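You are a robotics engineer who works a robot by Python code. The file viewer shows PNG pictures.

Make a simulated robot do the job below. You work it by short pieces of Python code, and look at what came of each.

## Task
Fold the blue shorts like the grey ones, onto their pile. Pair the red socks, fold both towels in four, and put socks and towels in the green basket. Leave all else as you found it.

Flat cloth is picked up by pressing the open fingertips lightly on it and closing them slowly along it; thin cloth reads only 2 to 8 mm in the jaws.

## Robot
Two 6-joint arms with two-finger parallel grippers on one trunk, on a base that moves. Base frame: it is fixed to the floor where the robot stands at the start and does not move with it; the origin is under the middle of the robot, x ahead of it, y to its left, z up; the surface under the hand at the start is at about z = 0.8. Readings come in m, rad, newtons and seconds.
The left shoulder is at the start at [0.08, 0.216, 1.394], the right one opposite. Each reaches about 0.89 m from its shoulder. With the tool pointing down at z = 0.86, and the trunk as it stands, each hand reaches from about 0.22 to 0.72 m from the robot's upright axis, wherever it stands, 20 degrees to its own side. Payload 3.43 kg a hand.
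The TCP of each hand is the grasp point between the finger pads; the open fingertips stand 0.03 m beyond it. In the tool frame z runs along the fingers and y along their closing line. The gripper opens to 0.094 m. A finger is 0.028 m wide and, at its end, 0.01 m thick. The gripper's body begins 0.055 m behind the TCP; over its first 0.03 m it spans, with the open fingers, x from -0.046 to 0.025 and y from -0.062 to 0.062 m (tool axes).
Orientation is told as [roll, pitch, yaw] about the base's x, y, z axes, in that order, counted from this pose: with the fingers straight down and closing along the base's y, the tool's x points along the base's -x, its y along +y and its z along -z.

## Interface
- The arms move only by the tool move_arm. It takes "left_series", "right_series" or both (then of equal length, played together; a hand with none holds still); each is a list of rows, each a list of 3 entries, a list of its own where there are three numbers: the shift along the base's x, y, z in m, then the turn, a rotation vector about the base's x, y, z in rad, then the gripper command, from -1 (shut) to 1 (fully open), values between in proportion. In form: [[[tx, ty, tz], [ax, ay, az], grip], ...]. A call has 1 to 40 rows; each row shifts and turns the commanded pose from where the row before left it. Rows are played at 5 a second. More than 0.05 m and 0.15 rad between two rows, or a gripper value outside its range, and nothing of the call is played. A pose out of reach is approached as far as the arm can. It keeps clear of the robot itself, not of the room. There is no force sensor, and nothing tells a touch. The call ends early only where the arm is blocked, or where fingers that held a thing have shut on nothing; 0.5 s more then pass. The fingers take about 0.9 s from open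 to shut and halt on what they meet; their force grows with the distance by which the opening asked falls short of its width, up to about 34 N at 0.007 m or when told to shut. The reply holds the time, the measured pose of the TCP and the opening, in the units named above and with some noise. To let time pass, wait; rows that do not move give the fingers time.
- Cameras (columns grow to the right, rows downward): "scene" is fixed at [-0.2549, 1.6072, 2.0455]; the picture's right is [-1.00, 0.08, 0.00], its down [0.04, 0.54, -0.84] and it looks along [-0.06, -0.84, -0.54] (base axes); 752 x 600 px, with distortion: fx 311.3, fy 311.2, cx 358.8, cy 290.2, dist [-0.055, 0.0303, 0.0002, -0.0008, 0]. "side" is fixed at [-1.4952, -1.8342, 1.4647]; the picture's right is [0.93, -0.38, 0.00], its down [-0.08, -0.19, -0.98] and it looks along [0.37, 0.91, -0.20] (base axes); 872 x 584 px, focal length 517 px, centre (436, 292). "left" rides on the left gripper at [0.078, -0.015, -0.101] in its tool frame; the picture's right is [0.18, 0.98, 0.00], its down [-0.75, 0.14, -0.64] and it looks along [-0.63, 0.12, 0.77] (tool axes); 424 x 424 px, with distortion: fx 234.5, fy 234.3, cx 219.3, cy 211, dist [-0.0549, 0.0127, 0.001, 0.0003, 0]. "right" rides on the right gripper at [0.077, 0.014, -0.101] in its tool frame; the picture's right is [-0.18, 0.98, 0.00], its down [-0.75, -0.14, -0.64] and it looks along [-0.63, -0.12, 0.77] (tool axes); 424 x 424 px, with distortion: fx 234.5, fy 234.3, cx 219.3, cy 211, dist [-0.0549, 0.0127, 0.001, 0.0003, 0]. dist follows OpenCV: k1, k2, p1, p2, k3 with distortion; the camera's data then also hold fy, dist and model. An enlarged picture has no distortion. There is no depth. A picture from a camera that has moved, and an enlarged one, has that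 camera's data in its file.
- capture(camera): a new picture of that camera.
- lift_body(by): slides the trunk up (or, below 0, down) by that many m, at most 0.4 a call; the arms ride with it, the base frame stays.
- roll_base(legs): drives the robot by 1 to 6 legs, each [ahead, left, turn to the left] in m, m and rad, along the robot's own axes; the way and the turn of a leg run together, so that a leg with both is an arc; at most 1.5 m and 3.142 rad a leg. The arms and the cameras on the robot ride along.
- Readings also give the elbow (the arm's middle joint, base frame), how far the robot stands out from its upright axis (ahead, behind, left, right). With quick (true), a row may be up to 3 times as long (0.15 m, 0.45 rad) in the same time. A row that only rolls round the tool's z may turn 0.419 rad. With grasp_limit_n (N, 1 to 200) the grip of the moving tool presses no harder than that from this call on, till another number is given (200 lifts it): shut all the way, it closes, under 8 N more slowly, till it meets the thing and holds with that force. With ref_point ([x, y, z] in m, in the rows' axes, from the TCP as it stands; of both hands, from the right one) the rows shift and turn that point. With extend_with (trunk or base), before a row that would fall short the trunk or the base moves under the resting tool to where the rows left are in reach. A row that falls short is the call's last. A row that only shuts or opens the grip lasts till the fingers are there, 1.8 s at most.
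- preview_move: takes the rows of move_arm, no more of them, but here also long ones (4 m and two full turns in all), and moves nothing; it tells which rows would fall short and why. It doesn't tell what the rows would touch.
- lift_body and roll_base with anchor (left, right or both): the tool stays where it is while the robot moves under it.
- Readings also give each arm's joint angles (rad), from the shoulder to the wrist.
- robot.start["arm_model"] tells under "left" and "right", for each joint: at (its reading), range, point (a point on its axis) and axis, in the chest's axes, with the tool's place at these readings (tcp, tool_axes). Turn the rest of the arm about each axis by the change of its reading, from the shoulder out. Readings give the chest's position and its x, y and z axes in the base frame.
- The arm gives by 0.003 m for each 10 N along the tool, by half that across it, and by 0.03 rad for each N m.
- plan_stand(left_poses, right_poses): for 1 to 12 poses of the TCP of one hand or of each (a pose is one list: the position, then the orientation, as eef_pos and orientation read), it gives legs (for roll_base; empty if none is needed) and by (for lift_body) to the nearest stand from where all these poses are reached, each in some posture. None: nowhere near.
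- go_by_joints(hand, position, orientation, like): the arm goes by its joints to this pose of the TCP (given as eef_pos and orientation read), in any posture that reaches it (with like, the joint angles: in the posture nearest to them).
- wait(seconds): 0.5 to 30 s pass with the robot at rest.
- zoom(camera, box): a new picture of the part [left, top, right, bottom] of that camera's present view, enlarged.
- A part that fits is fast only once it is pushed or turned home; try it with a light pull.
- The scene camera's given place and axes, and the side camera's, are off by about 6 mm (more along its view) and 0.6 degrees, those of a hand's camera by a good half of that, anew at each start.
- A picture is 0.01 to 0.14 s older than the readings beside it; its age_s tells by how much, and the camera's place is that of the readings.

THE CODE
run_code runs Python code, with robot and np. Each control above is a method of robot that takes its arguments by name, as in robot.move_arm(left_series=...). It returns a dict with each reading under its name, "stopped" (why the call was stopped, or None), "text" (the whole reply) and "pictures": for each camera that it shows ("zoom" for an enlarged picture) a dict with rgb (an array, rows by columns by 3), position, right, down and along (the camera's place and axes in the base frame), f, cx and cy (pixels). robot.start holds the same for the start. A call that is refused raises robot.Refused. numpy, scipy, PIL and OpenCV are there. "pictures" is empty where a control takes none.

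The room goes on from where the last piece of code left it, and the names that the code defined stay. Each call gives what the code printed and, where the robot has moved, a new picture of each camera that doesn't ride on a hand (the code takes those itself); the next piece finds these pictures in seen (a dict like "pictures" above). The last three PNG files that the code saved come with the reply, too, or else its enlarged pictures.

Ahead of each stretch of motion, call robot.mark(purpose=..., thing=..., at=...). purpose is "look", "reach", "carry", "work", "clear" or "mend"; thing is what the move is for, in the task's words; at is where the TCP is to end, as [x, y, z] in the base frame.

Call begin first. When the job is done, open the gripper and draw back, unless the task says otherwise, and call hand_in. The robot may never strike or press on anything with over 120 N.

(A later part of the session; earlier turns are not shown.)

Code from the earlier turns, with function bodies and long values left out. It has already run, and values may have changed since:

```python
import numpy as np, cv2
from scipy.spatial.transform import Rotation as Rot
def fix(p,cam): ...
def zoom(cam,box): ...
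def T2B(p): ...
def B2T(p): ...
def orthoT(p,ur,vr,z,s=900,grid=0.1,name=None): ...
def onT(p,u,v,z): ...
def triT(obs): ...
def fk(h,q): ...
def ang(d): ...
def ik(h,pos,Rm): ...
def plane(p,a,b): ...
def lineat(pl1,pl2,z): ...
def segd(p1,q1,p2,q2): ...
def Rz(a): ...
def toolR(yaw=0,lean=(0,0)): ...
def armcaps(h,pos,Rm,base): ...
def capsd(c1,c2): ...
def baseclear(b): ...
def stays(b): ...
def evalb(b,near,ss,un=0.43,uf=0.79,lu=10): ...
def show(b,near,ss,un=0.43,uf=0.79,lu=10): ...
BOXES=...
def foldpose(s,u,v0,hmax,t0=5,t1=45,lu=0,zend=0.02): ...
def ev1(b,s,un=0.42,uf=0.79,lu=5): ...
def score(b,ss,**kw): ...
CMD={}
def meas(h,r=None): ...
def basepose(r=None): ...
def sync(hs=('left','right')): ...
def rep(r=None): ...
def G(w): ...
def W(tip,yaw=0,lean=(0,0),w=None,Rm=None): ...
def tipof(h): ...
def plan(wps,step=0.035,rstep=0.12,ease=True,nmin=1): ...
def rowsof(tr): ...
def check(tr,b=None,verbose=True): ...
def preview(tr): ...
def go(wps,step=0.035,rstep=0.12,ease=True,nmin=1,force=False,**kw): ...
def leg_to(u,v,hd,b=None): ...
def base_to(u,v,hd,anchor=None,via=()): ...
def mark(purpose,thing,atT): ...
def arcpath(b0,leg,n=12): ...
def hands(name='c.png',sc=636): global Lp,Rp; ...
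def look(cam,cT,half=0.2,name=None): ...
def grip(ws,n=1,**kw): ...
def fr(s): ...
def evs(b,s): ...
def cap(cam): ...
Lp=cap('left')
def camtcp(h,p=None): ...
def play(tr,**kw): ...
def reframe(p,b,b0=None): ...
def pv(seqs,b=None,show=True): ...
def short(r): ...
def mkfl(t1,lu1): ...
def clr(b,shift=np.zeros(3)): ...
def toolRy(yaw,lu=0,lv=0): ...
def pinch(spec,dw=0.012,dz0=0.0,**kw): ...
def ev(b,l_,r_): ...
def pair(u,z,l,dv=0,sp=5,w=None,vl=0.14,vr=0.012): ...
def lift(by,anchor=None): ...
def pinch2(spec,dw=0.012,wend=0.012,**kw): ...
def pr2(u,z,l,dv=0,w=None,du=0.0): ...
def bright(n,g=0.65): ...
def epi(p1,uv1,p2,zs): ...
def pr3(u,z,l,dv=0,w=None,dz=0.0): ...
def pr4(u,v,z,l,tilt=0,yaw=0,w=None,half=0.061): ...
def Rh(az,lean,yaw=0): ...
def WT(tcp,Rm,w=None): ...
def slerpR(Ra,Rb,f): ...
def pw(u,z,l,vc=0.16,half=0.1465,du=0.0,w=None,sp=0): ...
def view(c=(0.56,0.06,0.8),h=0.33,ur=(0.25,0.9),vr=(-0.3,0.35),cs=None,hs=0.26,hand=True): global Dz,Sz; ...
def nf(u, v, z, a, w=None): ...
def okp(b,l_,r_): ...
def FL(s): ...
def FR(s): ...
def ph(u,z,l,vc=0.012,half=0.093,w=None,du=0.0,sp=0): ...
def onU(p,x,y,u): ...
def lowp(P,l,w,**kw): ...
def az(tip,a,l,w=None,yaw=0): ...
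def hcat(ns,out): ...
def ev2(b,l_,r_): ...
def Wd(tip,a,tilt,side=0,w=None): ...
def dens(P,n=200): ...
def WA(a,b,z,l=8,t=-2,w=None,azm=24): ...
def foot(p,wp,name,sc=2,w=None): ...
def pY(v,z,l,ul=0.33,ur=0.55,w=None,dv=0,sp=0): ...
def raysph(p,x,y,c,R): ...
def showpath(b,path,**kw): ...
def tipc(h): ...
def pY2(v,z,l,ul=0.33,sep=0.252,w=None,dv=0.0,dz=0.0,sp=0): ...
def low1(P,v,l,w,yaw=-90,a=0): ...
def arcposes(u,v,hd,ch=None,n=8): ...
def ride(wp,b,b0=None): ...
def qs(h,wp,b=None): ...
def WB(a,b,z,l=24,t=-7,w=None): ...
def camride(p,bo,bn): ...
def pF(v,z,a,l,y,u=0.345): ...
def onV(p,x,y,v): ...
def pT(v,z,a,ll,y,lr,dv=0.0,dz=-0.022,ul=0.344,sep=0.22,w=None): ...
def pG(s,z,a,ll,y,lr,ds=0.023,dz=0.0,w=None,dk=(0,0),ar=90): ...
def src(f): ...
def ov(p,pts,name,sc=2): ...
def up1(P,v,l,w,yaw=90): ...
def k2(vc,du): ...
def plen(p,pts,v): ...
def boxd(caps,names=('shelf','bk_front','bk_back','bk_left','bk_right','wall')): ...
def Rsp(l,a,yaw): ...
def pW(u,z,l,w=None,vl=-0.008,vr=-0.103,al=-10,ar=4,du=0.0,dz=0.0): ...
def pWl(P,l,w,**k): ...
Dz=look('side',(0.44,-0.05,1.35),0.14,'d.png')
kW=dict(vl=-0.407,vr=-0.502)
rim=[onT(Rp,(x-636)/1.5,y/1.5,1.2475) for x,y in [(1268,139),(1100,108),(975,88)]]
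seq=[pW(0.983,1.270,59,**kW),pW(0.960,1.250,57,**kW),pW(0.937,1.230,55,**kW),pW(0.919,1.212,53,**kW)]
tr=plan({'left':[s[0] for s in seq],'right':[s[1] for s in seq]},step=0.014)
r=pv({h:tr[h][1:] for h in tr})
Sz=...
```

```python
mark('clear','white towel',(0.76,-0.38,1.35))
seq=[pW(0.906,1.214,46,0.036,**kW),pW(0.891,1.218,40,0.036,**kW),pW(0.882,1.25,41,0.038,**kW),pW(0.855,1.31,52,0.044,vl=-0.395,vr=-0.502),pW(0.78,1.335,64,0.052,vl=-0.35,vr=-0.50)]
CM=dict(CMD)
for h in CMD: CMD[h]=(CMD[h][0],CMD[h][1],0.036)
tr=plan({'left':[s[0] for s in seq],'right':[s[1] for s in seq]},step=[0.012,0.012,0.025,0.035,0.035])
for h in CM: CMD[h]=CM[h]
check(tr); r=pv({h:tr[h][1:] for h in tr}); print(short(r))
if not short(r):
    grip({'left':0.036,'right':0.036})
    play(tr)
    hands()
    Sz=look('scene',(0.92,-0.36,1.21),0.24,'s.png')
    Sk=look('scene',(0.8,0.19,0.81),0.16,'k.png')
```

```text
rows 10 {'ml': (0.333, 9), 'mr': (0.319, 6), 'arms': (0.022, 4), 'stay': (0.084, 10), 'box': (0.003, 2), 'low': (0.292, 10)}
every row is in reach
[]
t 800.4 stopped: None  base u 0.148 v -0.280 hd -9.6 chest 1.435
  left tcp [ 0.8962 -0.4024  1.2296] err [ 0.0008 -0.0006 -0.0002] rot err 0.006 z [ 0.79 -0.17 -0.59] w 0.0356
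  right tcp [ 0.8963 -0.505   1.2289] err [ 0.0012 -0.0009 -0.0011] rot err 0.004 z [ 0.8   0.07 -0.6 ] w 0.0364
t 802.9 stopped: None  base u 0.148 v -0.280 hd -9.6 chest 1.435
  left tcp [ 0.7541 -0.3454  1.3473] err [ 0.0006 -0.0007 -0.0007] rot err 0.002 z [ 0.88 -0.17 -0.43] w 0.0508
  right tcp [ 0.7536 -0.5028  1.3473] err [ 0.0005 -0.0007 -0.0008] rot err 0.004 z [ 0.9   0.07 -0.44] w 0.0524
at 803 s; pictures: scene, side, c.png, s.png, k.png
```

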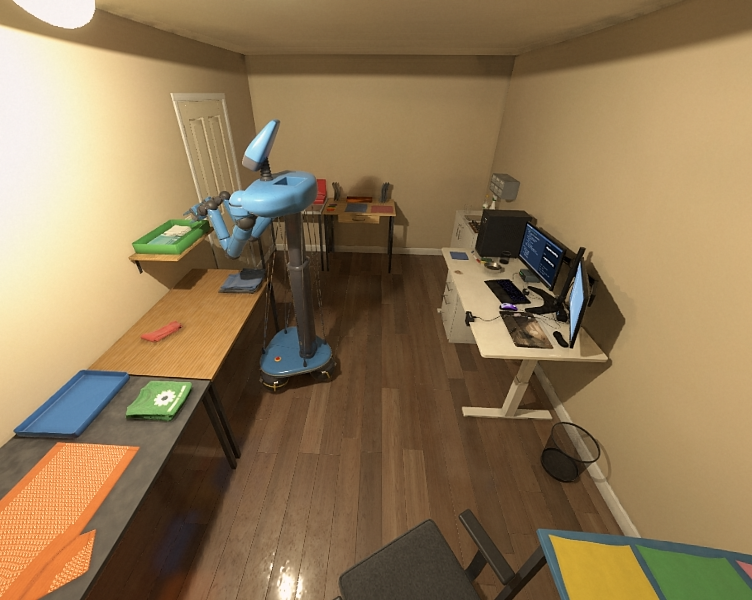

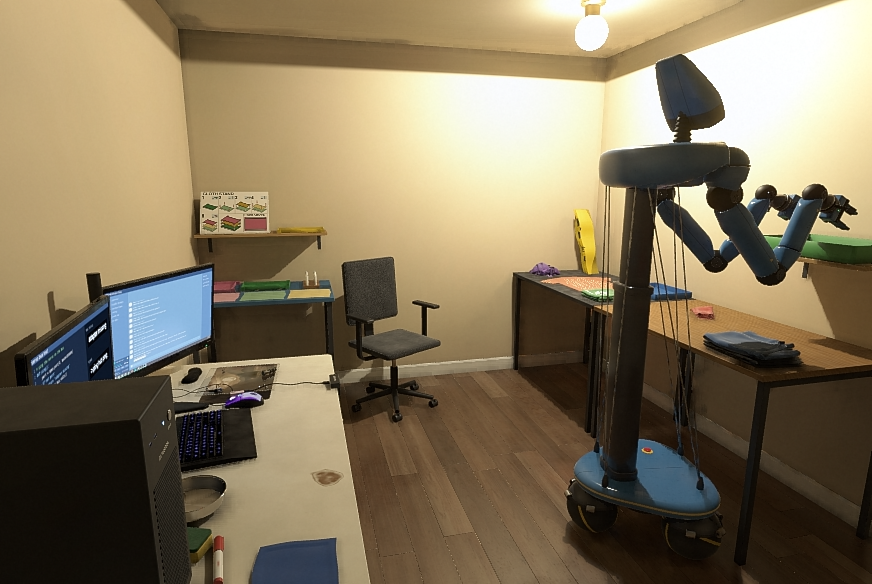

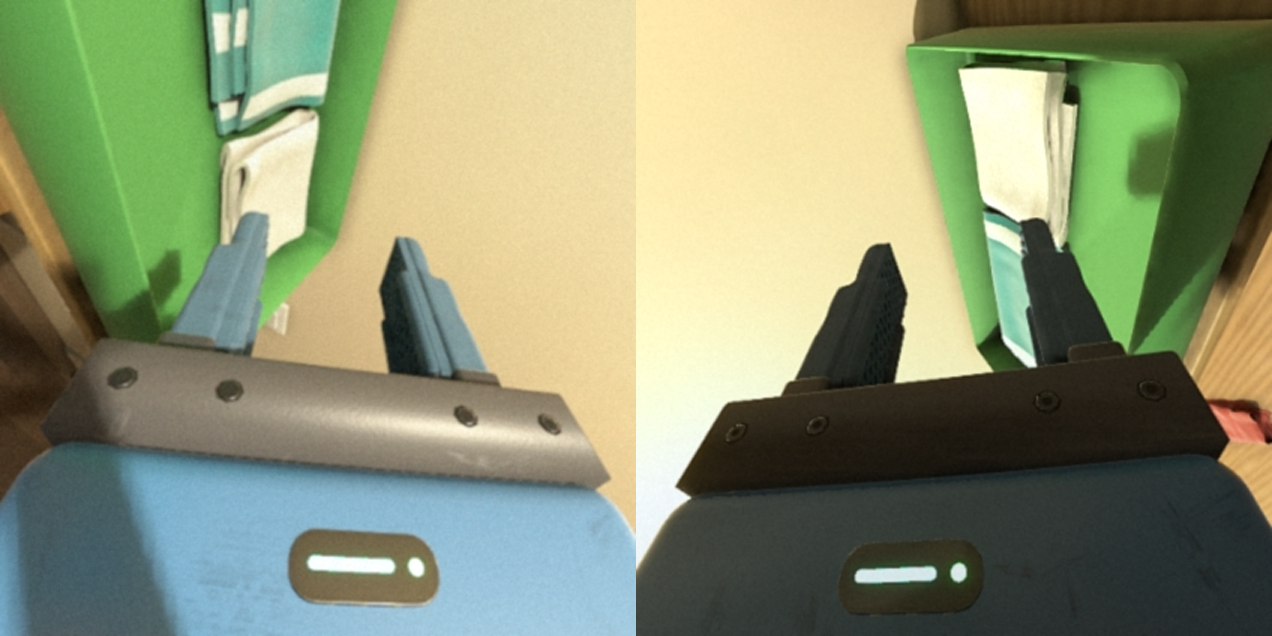

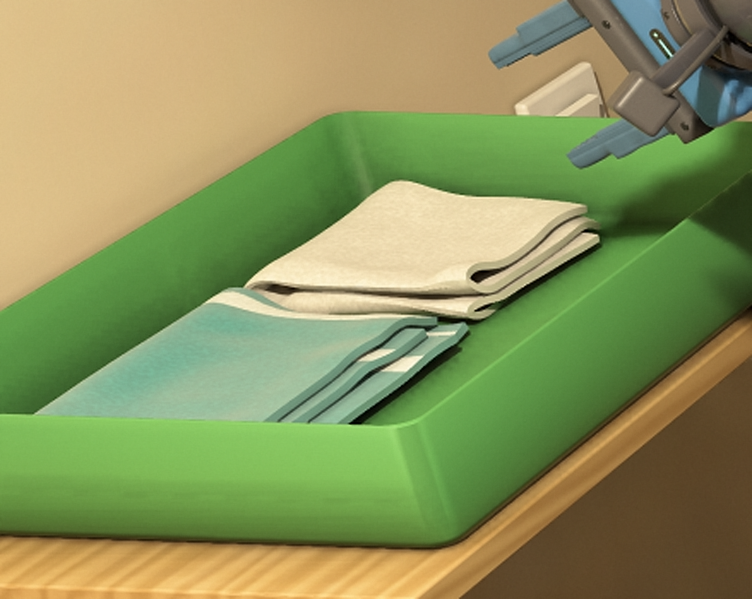

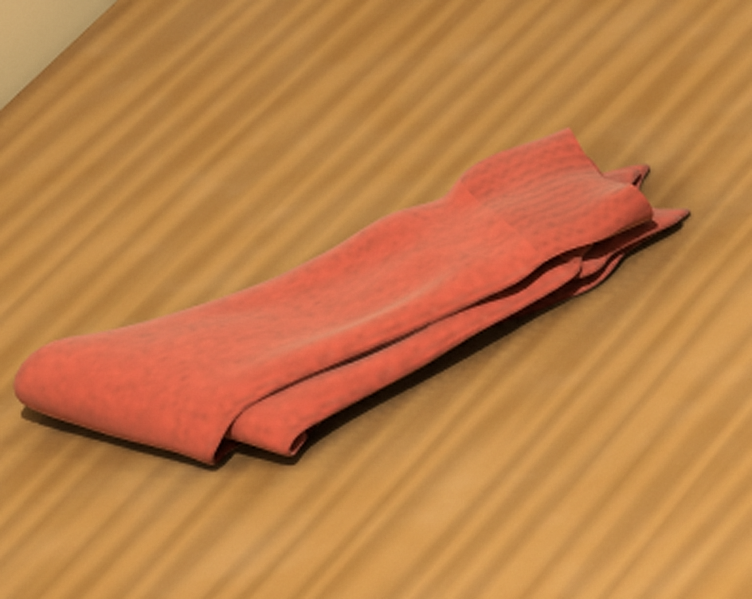

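```python
orthoT(Sk,(0.66,0.96),(0.04,0.34),0.812,2600,0.02,'o.png')
Dk=look('side',(0.8,0.19,0.81),0.11,'d.png')
Z=robot.zoom(camera='right',box=[290,20,424,154]) if False else None
```

```text
at 803 s; pictures: o.png, d.png
```

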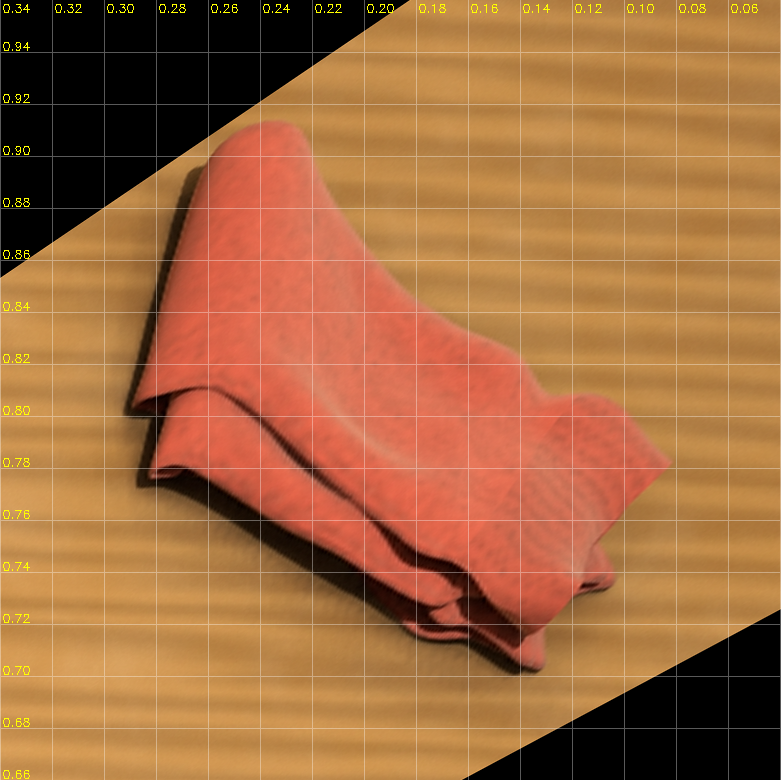

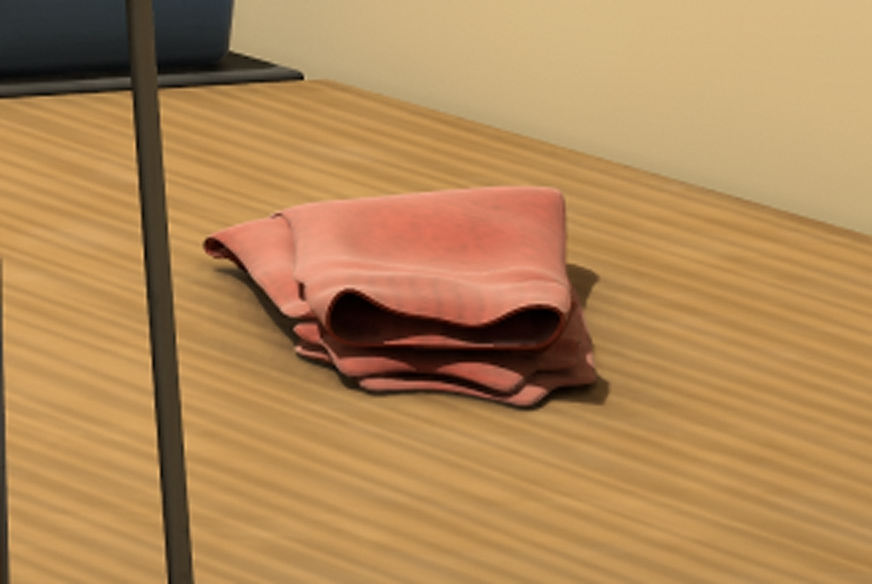

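```python
print('cuff far corner',triT([(Sk,571,129),(Dk,567,312)]),'cuff near',triT([(Sk,652,213),(Dk,327,320)]))
print('inner fold corner',triT([(Sk,297,452),(Dk,205,247)]),'outer fold corner',triT([(Sk,218,460),(Dk,277,215)]))
BOXES.pop('white',None)
def ev1(h,b,k):
    c,m=armcaps(h,k[0],k[1],b)
    if not c: return None
    return dict(m=round(m,2),stay=round(capsd(c,stays(b)),3),box=round(boxd(c),3),low=round(boxd(c[:4]+c[5:],('table','pile')),3),q=qs(h,k,b)[0])
def pS(c,th,z,w=0.06,ln=0):
    a=np.radians(th-90); Rm=Rot.from_rotvec(np.radians(ln)*np.array([np.sin(a),-np.cos(a),0])).as_matrix()@toolR(th-90,(0,0))
    return W((c[0],c[1],z),Rm=Rm,w=w)
for b in [(0.155,0.2,np.radians(20),1.435),(0.15,0.21,np.radians(28),1.435)]:
    print(b,round(baseclear(b),3),[round(baseclear(x),3) for x in arcposes(b[0],b[1],np.degrees(b[2]))])
    for c,th in [((0.798,0.213),58),((0.765,0.232),85),((0.72,0.228),120),((0.685,0.205),155),((0.665,0.19),180)]:
        print(c,th,ev1('right',b,pS(c,th,0.81)))
    b2=(b[0]-0.285,b[1],b[2],b[3])
    for k in [pS((0.383,0.19),180,0.85),low1((0.30,0.85),0.19,45,0.07,90),low1((0.28,0.76),0.19,70,0.078,90),low1((0.338,0.804),0.19,70,0.04,90),az((0.42,0.17,1.1),0,65,0,90),az((0.47,0.17,1.45),10,72,0,90)]:
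        print('  ',ev1('right',b2,k))
for b in [(0.148,-0.275,np.radians(-5),1.435),(0.148,-0.265,0,1.435),(0.148,-0.265,0,1.5)]:
    print(b,round(baseclear(b),3))
    for k in [az((0.835,-0.17,1.44),75,68,0,90),az((0.835,-0.175,1.345),90,62,0,90),az((0.835,-0.24,1.27),90,57,0,90),az((0.835,-0.31,1.212),90,52,0,90),az((0.835,-0.345,1.218),90,50,0,90),az((0.83,-0.36,1.30),85,55,0,90)]:
        print('  ',ev1('right',b,k))
```

```text
cuff far corner (array([0.7666, 0.0997, 0.8267]), array([0.0009, 0.0009])) cuff near (array([0.7124, 0.1402, 0.8178]), array([0.0007, 0.0007]))
inner fold corner (array([0.7818, 0.2747, 0.8065]), array([0.0005, 0.0005])) outer fold corner (array([0.8111, 0.2803, 0.8109]), array([0.0051, 0.0051]))
(0.155, 0.2, 0.3490658503988659, 1.435) 0.041 [0.028, 0.038, 0.03, 0.026, 0.027, 0.033, 0.043, 0.045, 0.041]
(0.798, 0.213) 58 {'m': 0.21, 'stay': 0.084, 'box': 0.192, 'low': 0.08, 'q': array([0.01, 0.57, 0.78, 0.  , 1.35, 0.92])}
(0.765, 0.232) 85 {'m': 0.36, 'stay': 0.084, 'box': 0.224, 'low': 0.08, 'q': array([0.07, 0.47, 0.95, 0.  , 1.42, 0.51])}
(0.72, 0.228) 120 {'m': 0.5, 'stay': 0.084, 'box': 0.24, 'low': 0.08, 'q': array([ 0.11,  0.32,  1.19,  0.  ,  1.51, -0.07])}
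(0.685, 0.205) 155 {'m': 0.45, 'stay': 0.083, 'box': 0.24, 'low': 0.08, 'q': array([ 0.09,  0.19,  1.37,  0.  ,  1.56, -0.69])}
(0.665, 0.19) 180 {'m': 0.43, 'stay': 0.082, 'box': 0.238, 'low': 0.08, 'q': array([ 0.08,  0.12,  1.46,  0.  ,  1.58, -1.14])}
   {'m': 0.3, 'stay': 0.082, 'box': 0.398, 'low': 0.12, 'q': array([ 0.08,  0.12,  1.58,  0.  ,  1.7 , -1.14])}
   {'m': 0.64, 'stay': 0.051, 'box': 0.526, 'low': 0.137, 'q': array([ 0.52, -0.38,  1.93, -0.66,  1.08, -0.52])}
   {'m': 0.8, 'stay': 0.023, 'box': 0.615, 'low': 0.117, 'q': array([ 0.91, -0.31,  1.31, -1.42,  1.13,  0.48])}
   {'m': 0.85, 'stay': 0.04, 'box': 0.563, 'low': 0.078, 'q': array([ 0.65, -0.3 ,  1.41, -1.47,  0.92,  0.32])}
   {'m': 0.22, 'stay': 0.049, 'box': 0.391, 'low': 0.273, 'q': array([ 0.31, -0.26,  2.34, -0.65,  1.14, -0.95])}
   {'m': -0.07, 'stay': 0.084, 'box': 0.432, 'low': 0.348, 'q': array([ 0.08,  0.78,  2.56, -0.28,  2.08, -1.63])}
(0.15, 0.21, 0.4886921905584123, 1.435) 0.047 [0.028, 0.035, 0.026, 0.022, 0.025, 0.033, 0.032, 0.037, 0.047]
(0.798, 0.213) 58 {'m': 0.39, 'stay': 0.084, 'box': 0.192, 'low': 0.08, 'q': array([-0.17,  0.45,  0.98,  0.  ,  1.43,  0.87])}
(0.765, 0.232) 85 {'m': 0.52, 'stay': 0.084, 'box': 0.233, 'low': 0.08, 'q': array([-0.11,  0.36,  1.12,  0.  ,  1.48,  0.46])}
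(0.72, 0.228) 120 {'m': 0.46, 'stay': 0.084, 'box': 0.247, 'low': 0.08, 'q': array([-0.08,  0.23,  1.32,  0.  ,  1.55, -0.12])}
(0.685, 0.205) 155 {'m': 0.42, 'stay': 0.082, 'box': 0.244, 'low': 0.08, 'q': array([-0.1 ,  0.1 ,  1.48,  0.  ,  1.58, -0.75])}
(0.665, 0.19) 180 {'m': 0.41, 'stay': 0.071, 'box': 0.24, 'low': 0.08, 'q': array([-0.12,  0.04,  1.56,  0.  ,  1.6 , -1.2 ])}
   {'m': 0.29, 'stay': 0.073, 'box': 0.398, 'low': 0.12, 'q': array([-0.12,  0.04,  1.68,  0.  ,  1.72, -1.2 ])}
   {'m': 0.57, 'stay': 0.052, 'box': 0.526, 'low': 0.137, 'q': array([ 0.34, -0.48,  1.99, -0.66,  1.03, -0.54])}
   {'m': 0.76, 'stay': 0.025, 'box': 0.615, 'low': 0.117, 'q': array([ 0.82, -0.39,  1.37, -1.41,  1.16,  0.52])}
   {'m': 0.76, 'stay': 0.043, 'box': 0.563, 'low': 0.078, 'q': array([ 0.5 , -0.39,  1.47, -1.5 ,  0.91,  0.36])}
   {'m': 0.15, 'stay': 0.044, 'box': 0.391, 'low': 0.273, 'q': array([ 0.1 , -0.36,  2.42, -0.6 ,  1.08, -0.99])}
   {'m': -0.18, 'stay': 0.084, 'box': 0.427, 'low': 0.348, 'q': array([-0.15,  0.8 ,  2.65, -0.19,  2.18, -1.63])}
(0.148, -0.275, -0.08726646259971647, 1.435) 0.023
   {'m': 0.43, 'stay': 0.084, 'box': 0.134, 'low': 0.377, 'q': array([ 0.29,  1.13,  1.29,  0.98,  1.58, -2.2 ])}
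   {'m': 0.33, 'stay': 0.084, 'box': 0.092, 'low': 0.385, 'q': array([ 0.27,  1.15,  0.96,  1.06,  1.68, -2.58])}
   {'m': 0.25, 'stay': 0.084, 'box': 0.044, 'low': 0.346, 'q': array([ 0.18,  1.04,  1.02,  1.01,  1.76, -2.68])}
   {'m': 0.19, 'stay': 0.084, 'box': 0.018, 'low': 0.325, 'q': array([ 0.09,  0.98,  1.01,  0.95,  1.82, -2.81])}
   {'m': 0.13, 'stay': 0.084, 'box': 0.024, 'low': 0.331, 'q': array([ 0.04,  0.99,  1.02,  0.93,  1.88, -2.82])}
   {'m': 0.09, 'stay': 0.084, 'box': 0.058, 'low': 0.341, 'q': array([-0.  ,  1.02,  1.18,  1.06,  1.92, -2.61])}
(0.148, -0.265, 0, 1.435) 0.026
   {'m': 0.38, 'stay': 0.084, 'box': 0.119, 'low': 0.361, 'q': array([ 0.18,  1.08,  1.4 ,  1.  ,  1.63, -2.15])}
   {'m': 0.27, 'stay': 0.084, 'box': 0.084, 'low': 0.36, 'q': array([ 0.16,  1.08,  1.12,  1.08,  1.74, -2.51])}
   {'m': 0.2, 'stay': 0.084, 'box': 0.044, 'low': 0.324, 'q': array([ 0.07,  0.97,  1.16,  1.04,  1.81, -2.63])}
   {'m': 0.13, 'stay': 0.084, 'box': 0.018, 'low': 0.305, 'q': array([-0.02,  0.91,  1.14,  0.97,  1.88, -2.76])}
   {'m': 0.07, 'stay': 0.084, 'box': 0.024, 'low': 0.311, 'q': array([-0.07,  0.93,  1.14,  0.96,  1.94, -2.78])}
   {'m': 0.04, 'stay': 0.084, 'box': 0.058, 'low': 0.325, 'q': array([-0.12,  0.97,  1.28,  1.09,  1.97, -2.56])}
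(0.148, -0.265, 0, 1.5) 0.026
   {'m': 0.43, 'stay': 0.084, 'box': 0.139, 'low': 0.383, 'q': array([ 0.18,  0.95,  1.44,  0.99,  1.58, -2.23])}
   {'m': 0.32, 'stay': 0.084, 'box': 0.092, 'low': 0.392, 'q': array([ 0.16,  0.98,  1.11,  1.07,  1.68, -2.61])}
   {'m': 0.26, 'stay': 0.084, 'box': 0.044, 'low': 0.363, 'q': array([ 0.07,  0.89,  1.11,  1.01,  1.74, -2.74])}
   {'m': 0.11, 'stay': 0.084, 'box': 0.018, 'low': 0.35, 'q': array([-0.02,  0.84,  1.06,  0.94,  1.79, -2.89])}
   {'m': 0.1, 'stay': 0.084, 'box': 0.024, 'low': 0.355, 'q': array([-0.07,  0.86,  1.07,  0.92,  1.85, -2.9 ])}
   {'m': 0.1, 'stay': 0.084, 'box': 0.058, 'low': 0.359, 'q': array([-0.12,  0.87,  1.26,  1.05,  1.91, -2.68])}
at 803 s; pictures: none, as the robot has not moved
```

```python
mark('reach','red socks',(0.798,0.213,0.842))
base_to(0.15,0.2,21)
b=basepose()
def rel(p,b=None):
    b=b or basepose(); q=Rz(b[2])[:2,:2]@np.array(p[:2])+np.array(b[:2]); return (q[0],q[1],p[2])
hd=np.degrees(b[2])
print(tipc('left'),tipc('right'))
wl=[az(rel((0.60,0.12,1.28)),hd,62,0.06,-90),az(rel((0.53,0.22,1.17)),hd+4,58,0.06,-90),az(rel((0.46,0.29,1.07)),hd+8,54,0.06,-90),az(rel((0.43,0.31,1.03)),hd+10,52,0.06,-90),az(rel((0.425,0.312,1.02)),hd+10,52,0.06,-90)]
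wr=[az((0.815,0.29,1.22),28,48,0.056,55),az((0.81,0.255,1.08),24,29,0.06,15),az((0.802,0.225,0.94),21,10,0.06,-30),pS((0.798,0.213),58,0.85),pS((0.798,0.213),58,0.812)]
tr=plan({'left':wl,'right':wr},step=[0.045,0.045,0.045,0.035,0.015],rstep=0.14)
check(tr); r=pv({h:tr[h][1:] for h in tr}); print(short(r))
```

```text
t 806.4 stopped: None  base u 0.155 v 0.204 hd 21.0 chest 1.435
  left tcp [0.7059 0.4572 1.347 ] err [0. 0. 0.] rot err 0.000 z [ 0.85  0.31 -0.43] w 0.0508
  right tcp [0.786  0.3221 1.3471] err [0. 0. 0.] rot err 0.000 z [ 0.73  0.52 -0.44] w 0.0524
[0.7313 0.4664 1.334 ] [0.808  0.3376 1.3339]
rows 24 {'ml': (0.064, 13), 'mr': (0.253, 11), 'arms': (0.077, 0), 'stay': (0.084, 24), 'box': (0.192, 21), 'low': (0.082, 24)}
left hand would fall short: row 23 (row 23: the arm would meet the robot's body; short by 0.003 m and 0.0 rad; the last pose is in reach with the trunk moved by -0.05 m; with extend_with the robot looks for a place from which the rows are in reach)
[('left', "row 23 (row 23: the arm would meet the robot's body; short by 0.003 m ")]
at 806 s; pictures: scene, side
```

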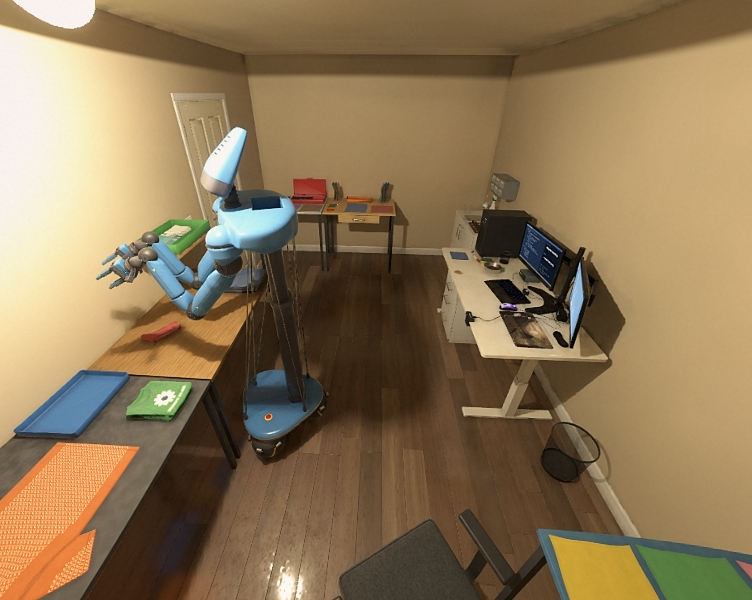

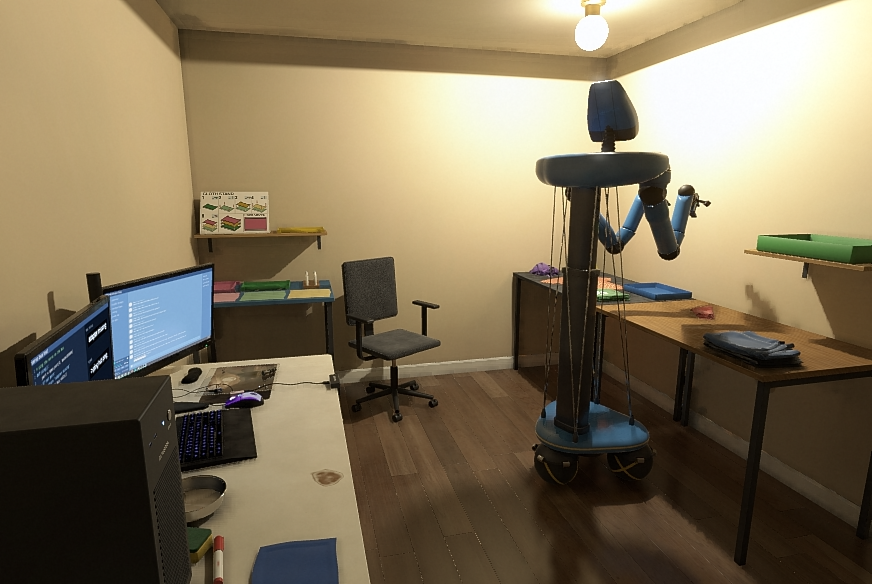

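```python
wl=[az(rel((0.60,0.11,1.28)),hd-4,63,0.06,-90),az(rel((0.565,0.18,1.19)),hd,61,0.06,-90),az(rel((0.53,0.235,1.10)),hd+2,58,0.06,-90),az(rel((0.505,0.255,1.06)),hd+3,56,0.06,-90),az(rel((0.50,0.26,1.05)),hd+3,55,0.06,-90)]
tr=plan({'left':wl,'right':wr},step=[0.045,0.045,0.045,0.035,0.015],rstep=0.14)
w_=check(tr); r=pv({h:tr[h][1:] for h in tr}); print(short(r))
if not short(r) and w_['ml'][0]>0.05:
    play(tr)
    hands()
    Sk=look('scene',(0.78,0.19,0.83),0.18,'k.png'); Dk=look('side',(0.79,0.19,0.82),0.12,'d.png')
```

```text
rows 24 {'ml': (0.142, 11), 'mr': (0.253, 11), 'arms': (0.077, 0), 'stay': (0.084, 24), 'box': (0.192, 21), 'low': (0.082, 24)}
every row is in reach
[]
t 811.5 stopped: None  base u 0.155 v 0.204 hd 20.8 chest 1.435
  left tcp [0.5063 0.6146 1.0675] err [ 0.0002 -0.0013  0.0003] rot err 0.006 z [ 0.75  0.33 -0.57] w 0.0608
  right tcp [0.7983 0.2118 0.8425] err [ 0.0003 -0.0012  0.0005] rot err 0.005 z [ 0. -0. -1.] w 0.0584
at 812 s; pictures: scene, side, c.png, k.png, d.png
```

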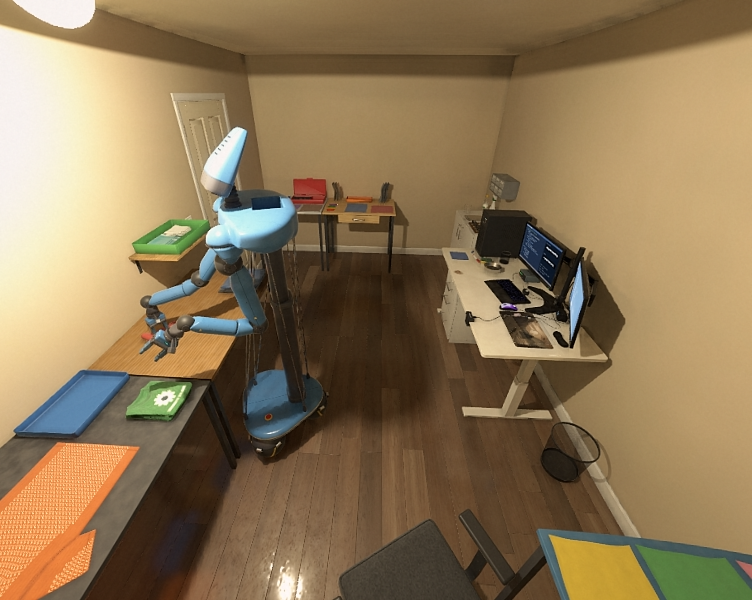

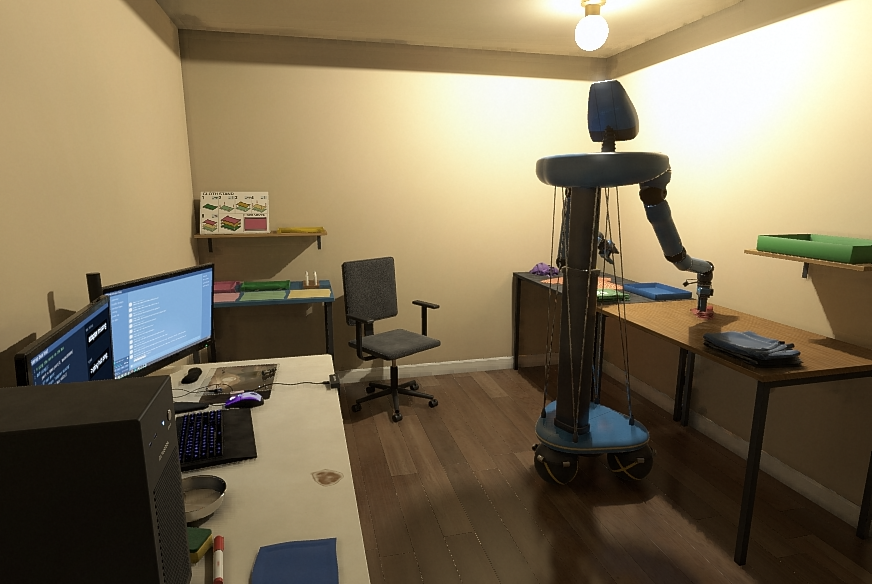

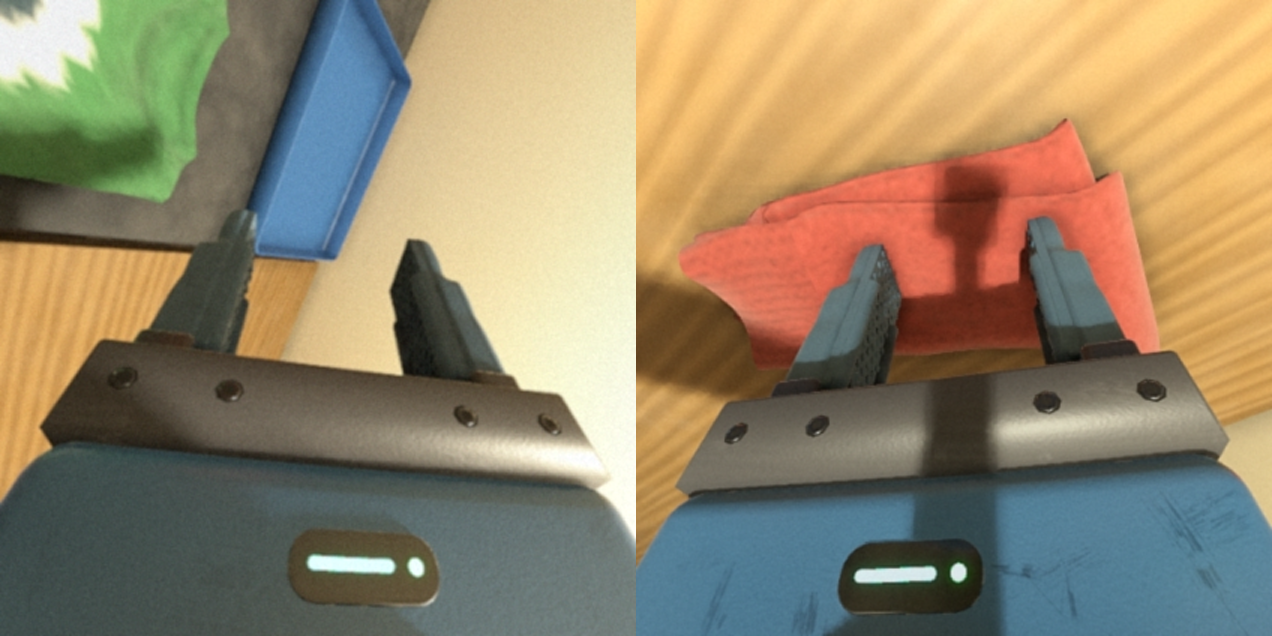

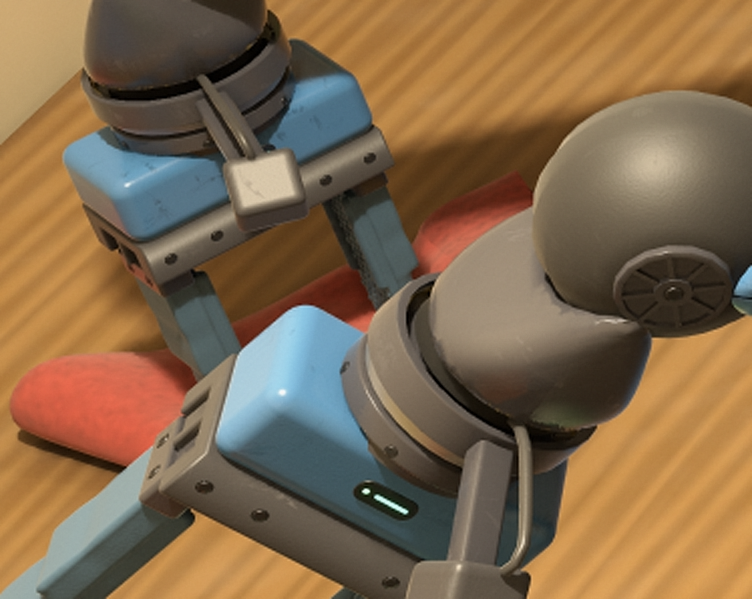

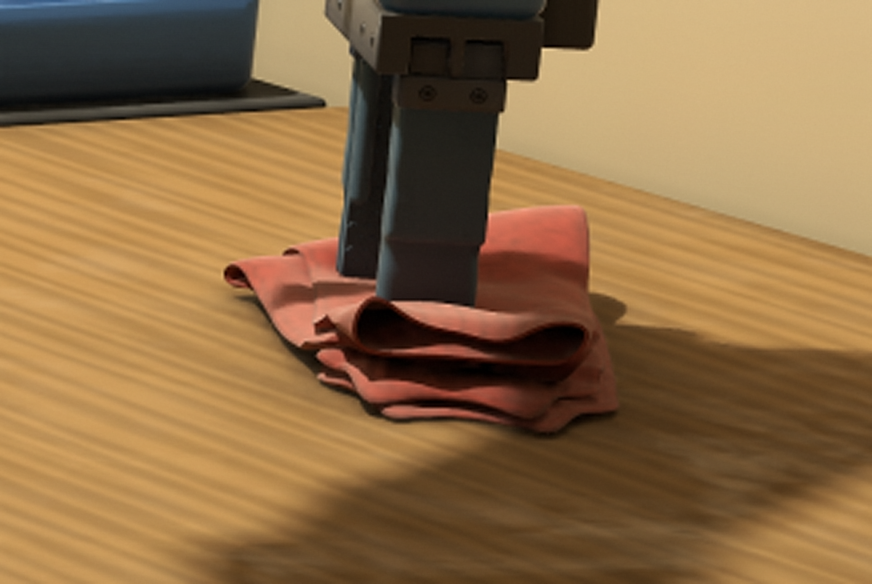

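```python
mark('carry','red socks',(0.383,0.195,0.84))
zs=0.8105
tr=plan({'right':[pS((0.794,0.217),62,zs),pS((0.768,0.233),85,zs)]},step=0.012,rstep=0.10)
check(tr); r=pv({h:tr[h][1:] for h in tr}); print(short(r))
if not short(r):
    play(tr)
    hands()
    Dk=look('side',(0.77,0.2,0.82),0.13,'d.png')
```

```text
rows 6 {'ml': (0.24, 6), 'mr': (0.251, 0), 'arms': (0.306, 6), 'stay': (0.084, 6), 'box': (0.192, 0), 'low': (0.08, 2)}
every row is in reach
[]
t 813.3 stopped: None  base u 0.155 v 0.204 hd 20.8 chest 1.435
  left tcp [0.506  0.6146 1.0674] err [-0.0001 -0.0013  0.0002] rot err 0.006 z [ 0.75  0.33 -0.57] w 0.0608
  right tcp [0.7676 0.2311 0.841 ] err [-0.0004 -0.0019  0.0005] rot err 0.006 z [ 0.  0. -1.] w 0.0584
at 813 s; pictures: scene, side, c.png, d.png
```

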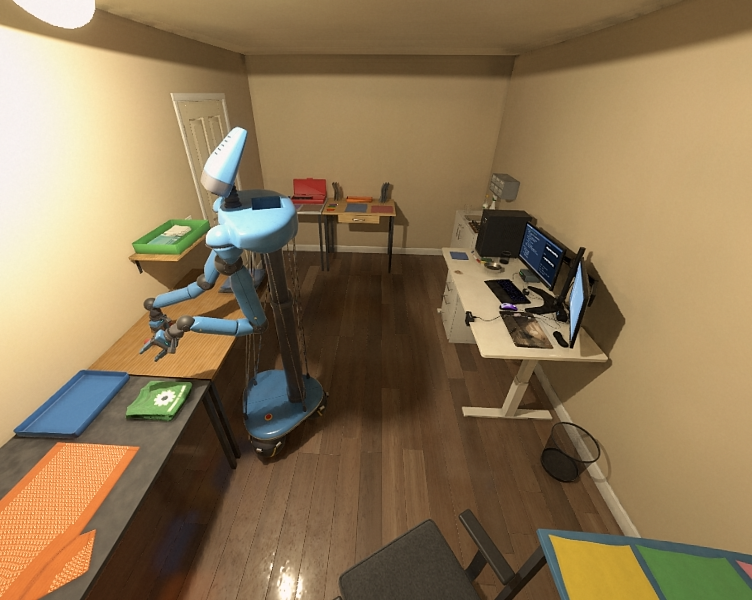

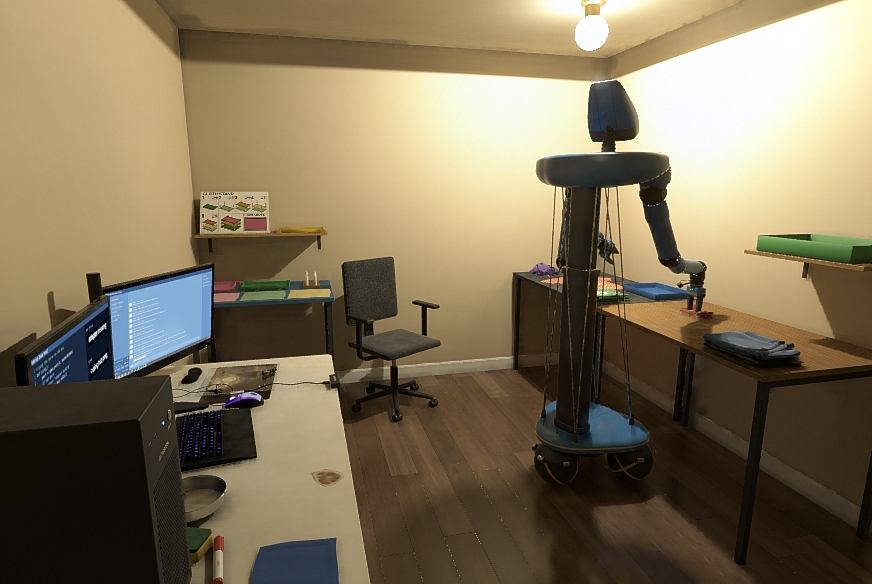

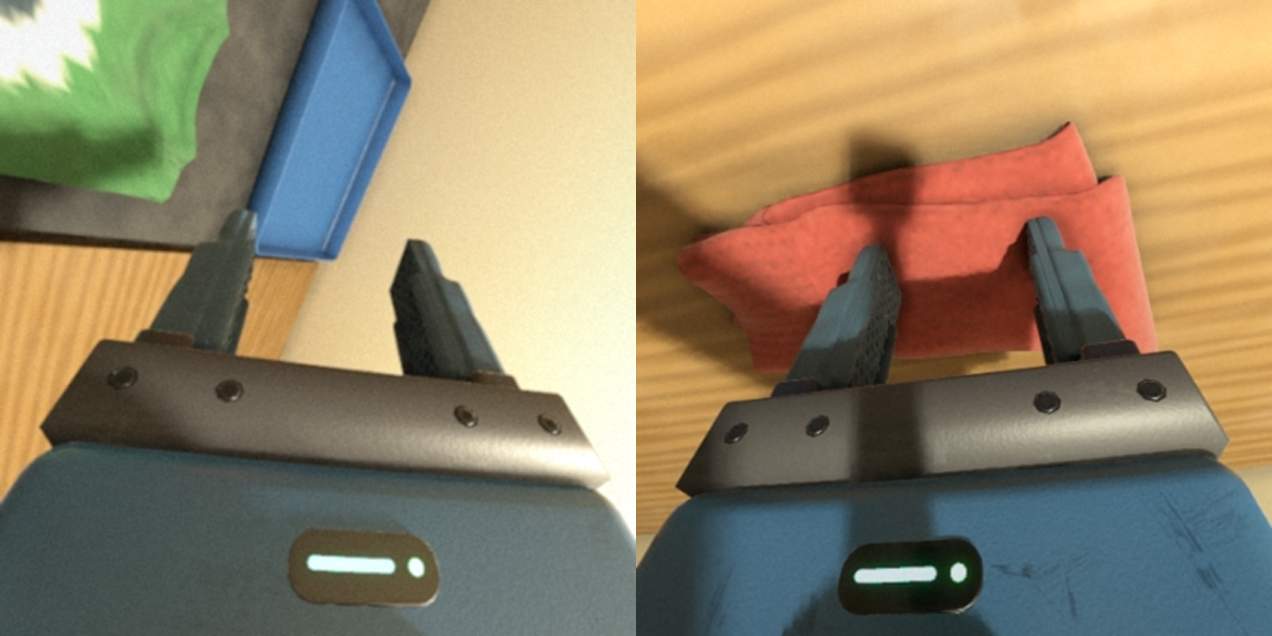

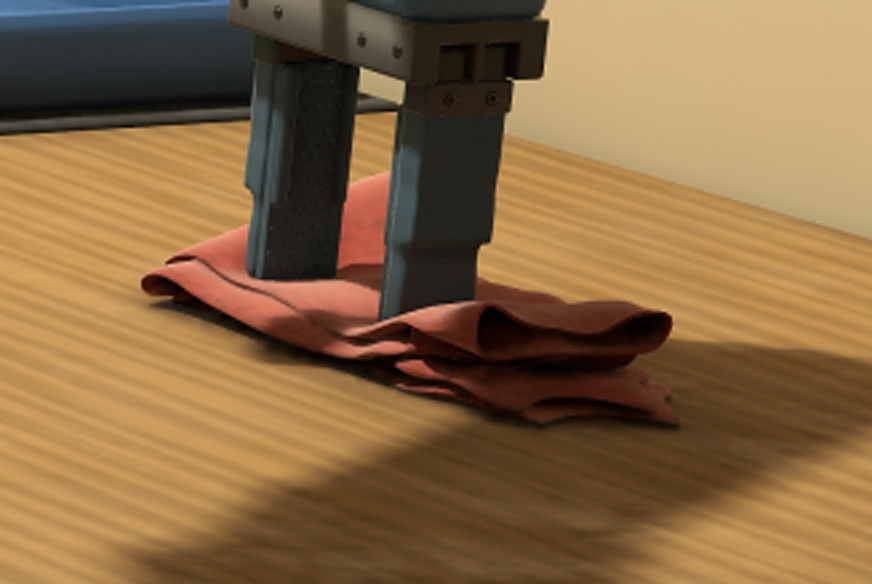

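```python
tr=plan({'right':[pS((0.728,0.230),120,zs),pS((0.695,0.211),155,zs),pS((0.675,0.195),181,zs)]},step=0.016,rstep=0.125)
check(tr); r=pv({h:tr[h][1:] for h in tr}); print(short(r))
if not short(r):
    play(tr)
    hands()
    for nm,(x,y) in dict(inner=(1072,122),outer=(1124,177),mid=(1143,270),far=(1157,345)).items(): print(nm,onT(Rp,(x-636)/1.5,y/1.5,0.812))
    Dk=look('side',(0.68,0.2,0.82),0.14,'d.png')
```

```text
rows 15 {'ml': (0.24, 15), 'mr': (0.374, 0), 'arms': (0.305, 12), 'stay': (0.082, 14), 'box': (0.225, 0), 'low': (0.08, 0)}
every row is in reach
[]
t 817.0 stopped: None  base u 0.155 v 0.204 hd 20.8 chest 1.435
  left tcp [0.5061 0.6147 1.0673] err [-0.     -0.0012  0.0001] rot err 0.006 z [ 0.75  0.33 -0.57] w 0.0608
  right tcp [0.6747 0.1935 0.8409] err [-0.0003 -0.0015  0.0004] rot err 0.004 z [-0.  0. -1.] w 0.0584
inner [0.6274 0.1456 0.812 ]
outer [0.6082 0.1672 0.812 ]
mid [0.5952 0.2102 0.812 ]
far [0.5805 0.2597 0.812 ]
at 817 s; pictures: scene, side, c.png, d.png
```

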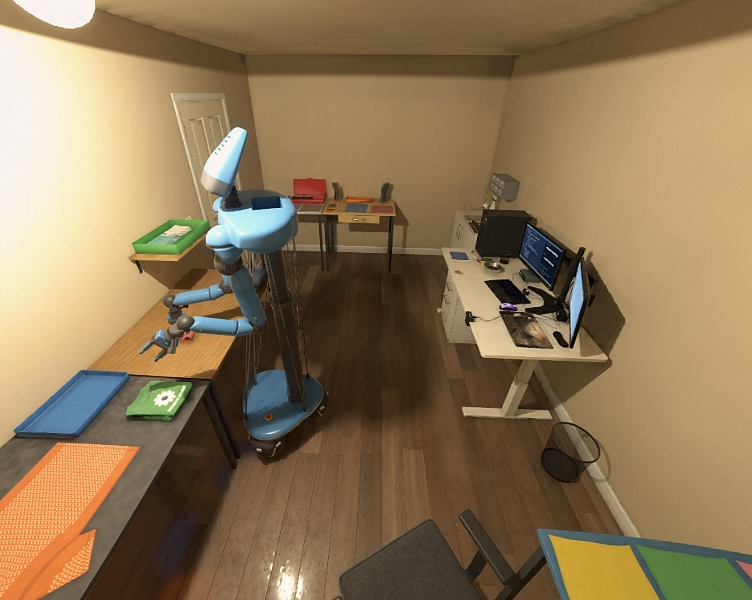

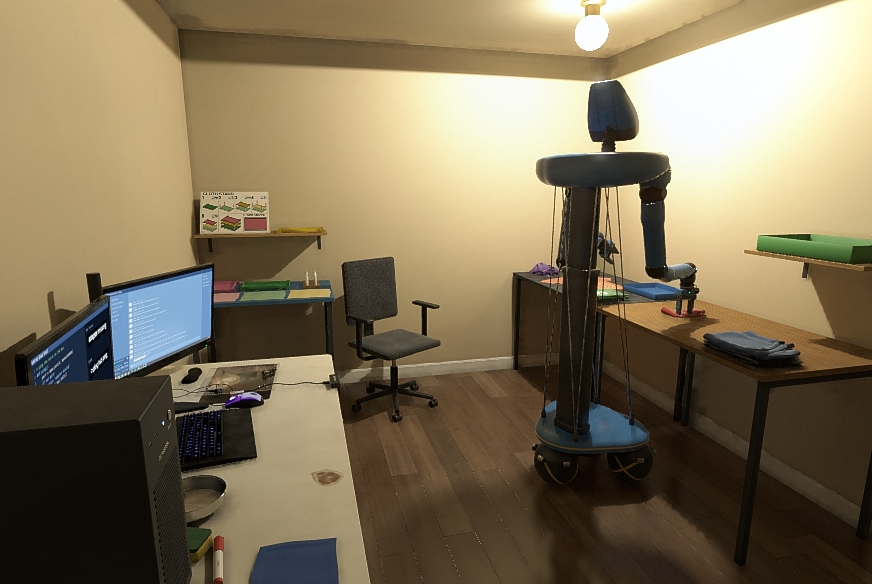

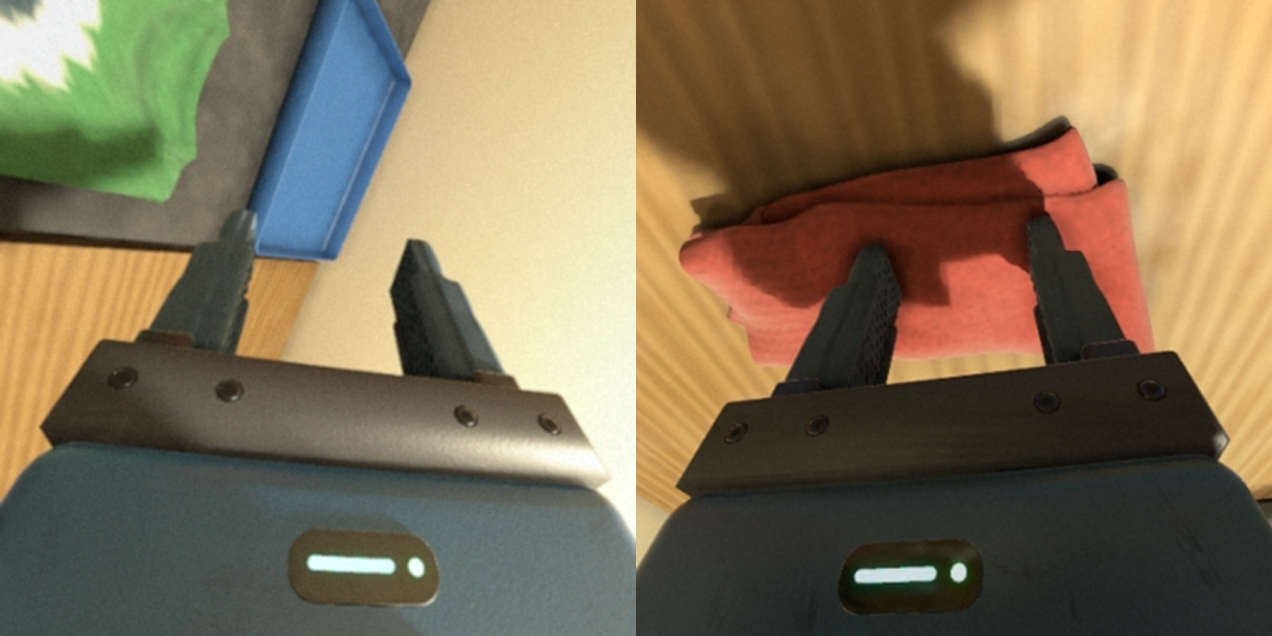

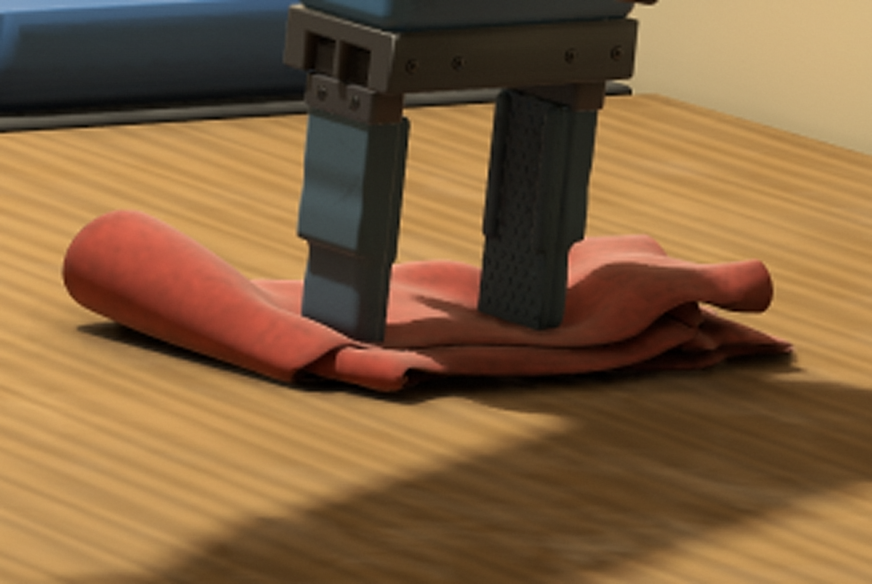

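```python
b=basepose()
base_to(b[0]-0.283,b[1],np.degrees(b[2]))
hands()
Sk=look('scene',(0.39,0.2,0.82),0.18,'k.png'); Dk=look('side',(0.39,0.2,0.82),0.14,'d.png'); bright('d.png',0.8)
```

```text
t 827.3 stopped: None  base u -0.138 v 0.201 hd 20.8 chest 1.435
  left tcp [0.2198 0.6133 1.0678] err [0. 0. 0.] rot err 0.000 z [ 0.75  0.33 -0.57] w 0.0608
  right tcp [0.3889 0.1921 0.8417] err [0. 0. 0.] rot err 0.000 z [ 0.  0. -1.] w 0.0584
at 827 s; pictures: scene, side, c.png, k.png, d.png
```

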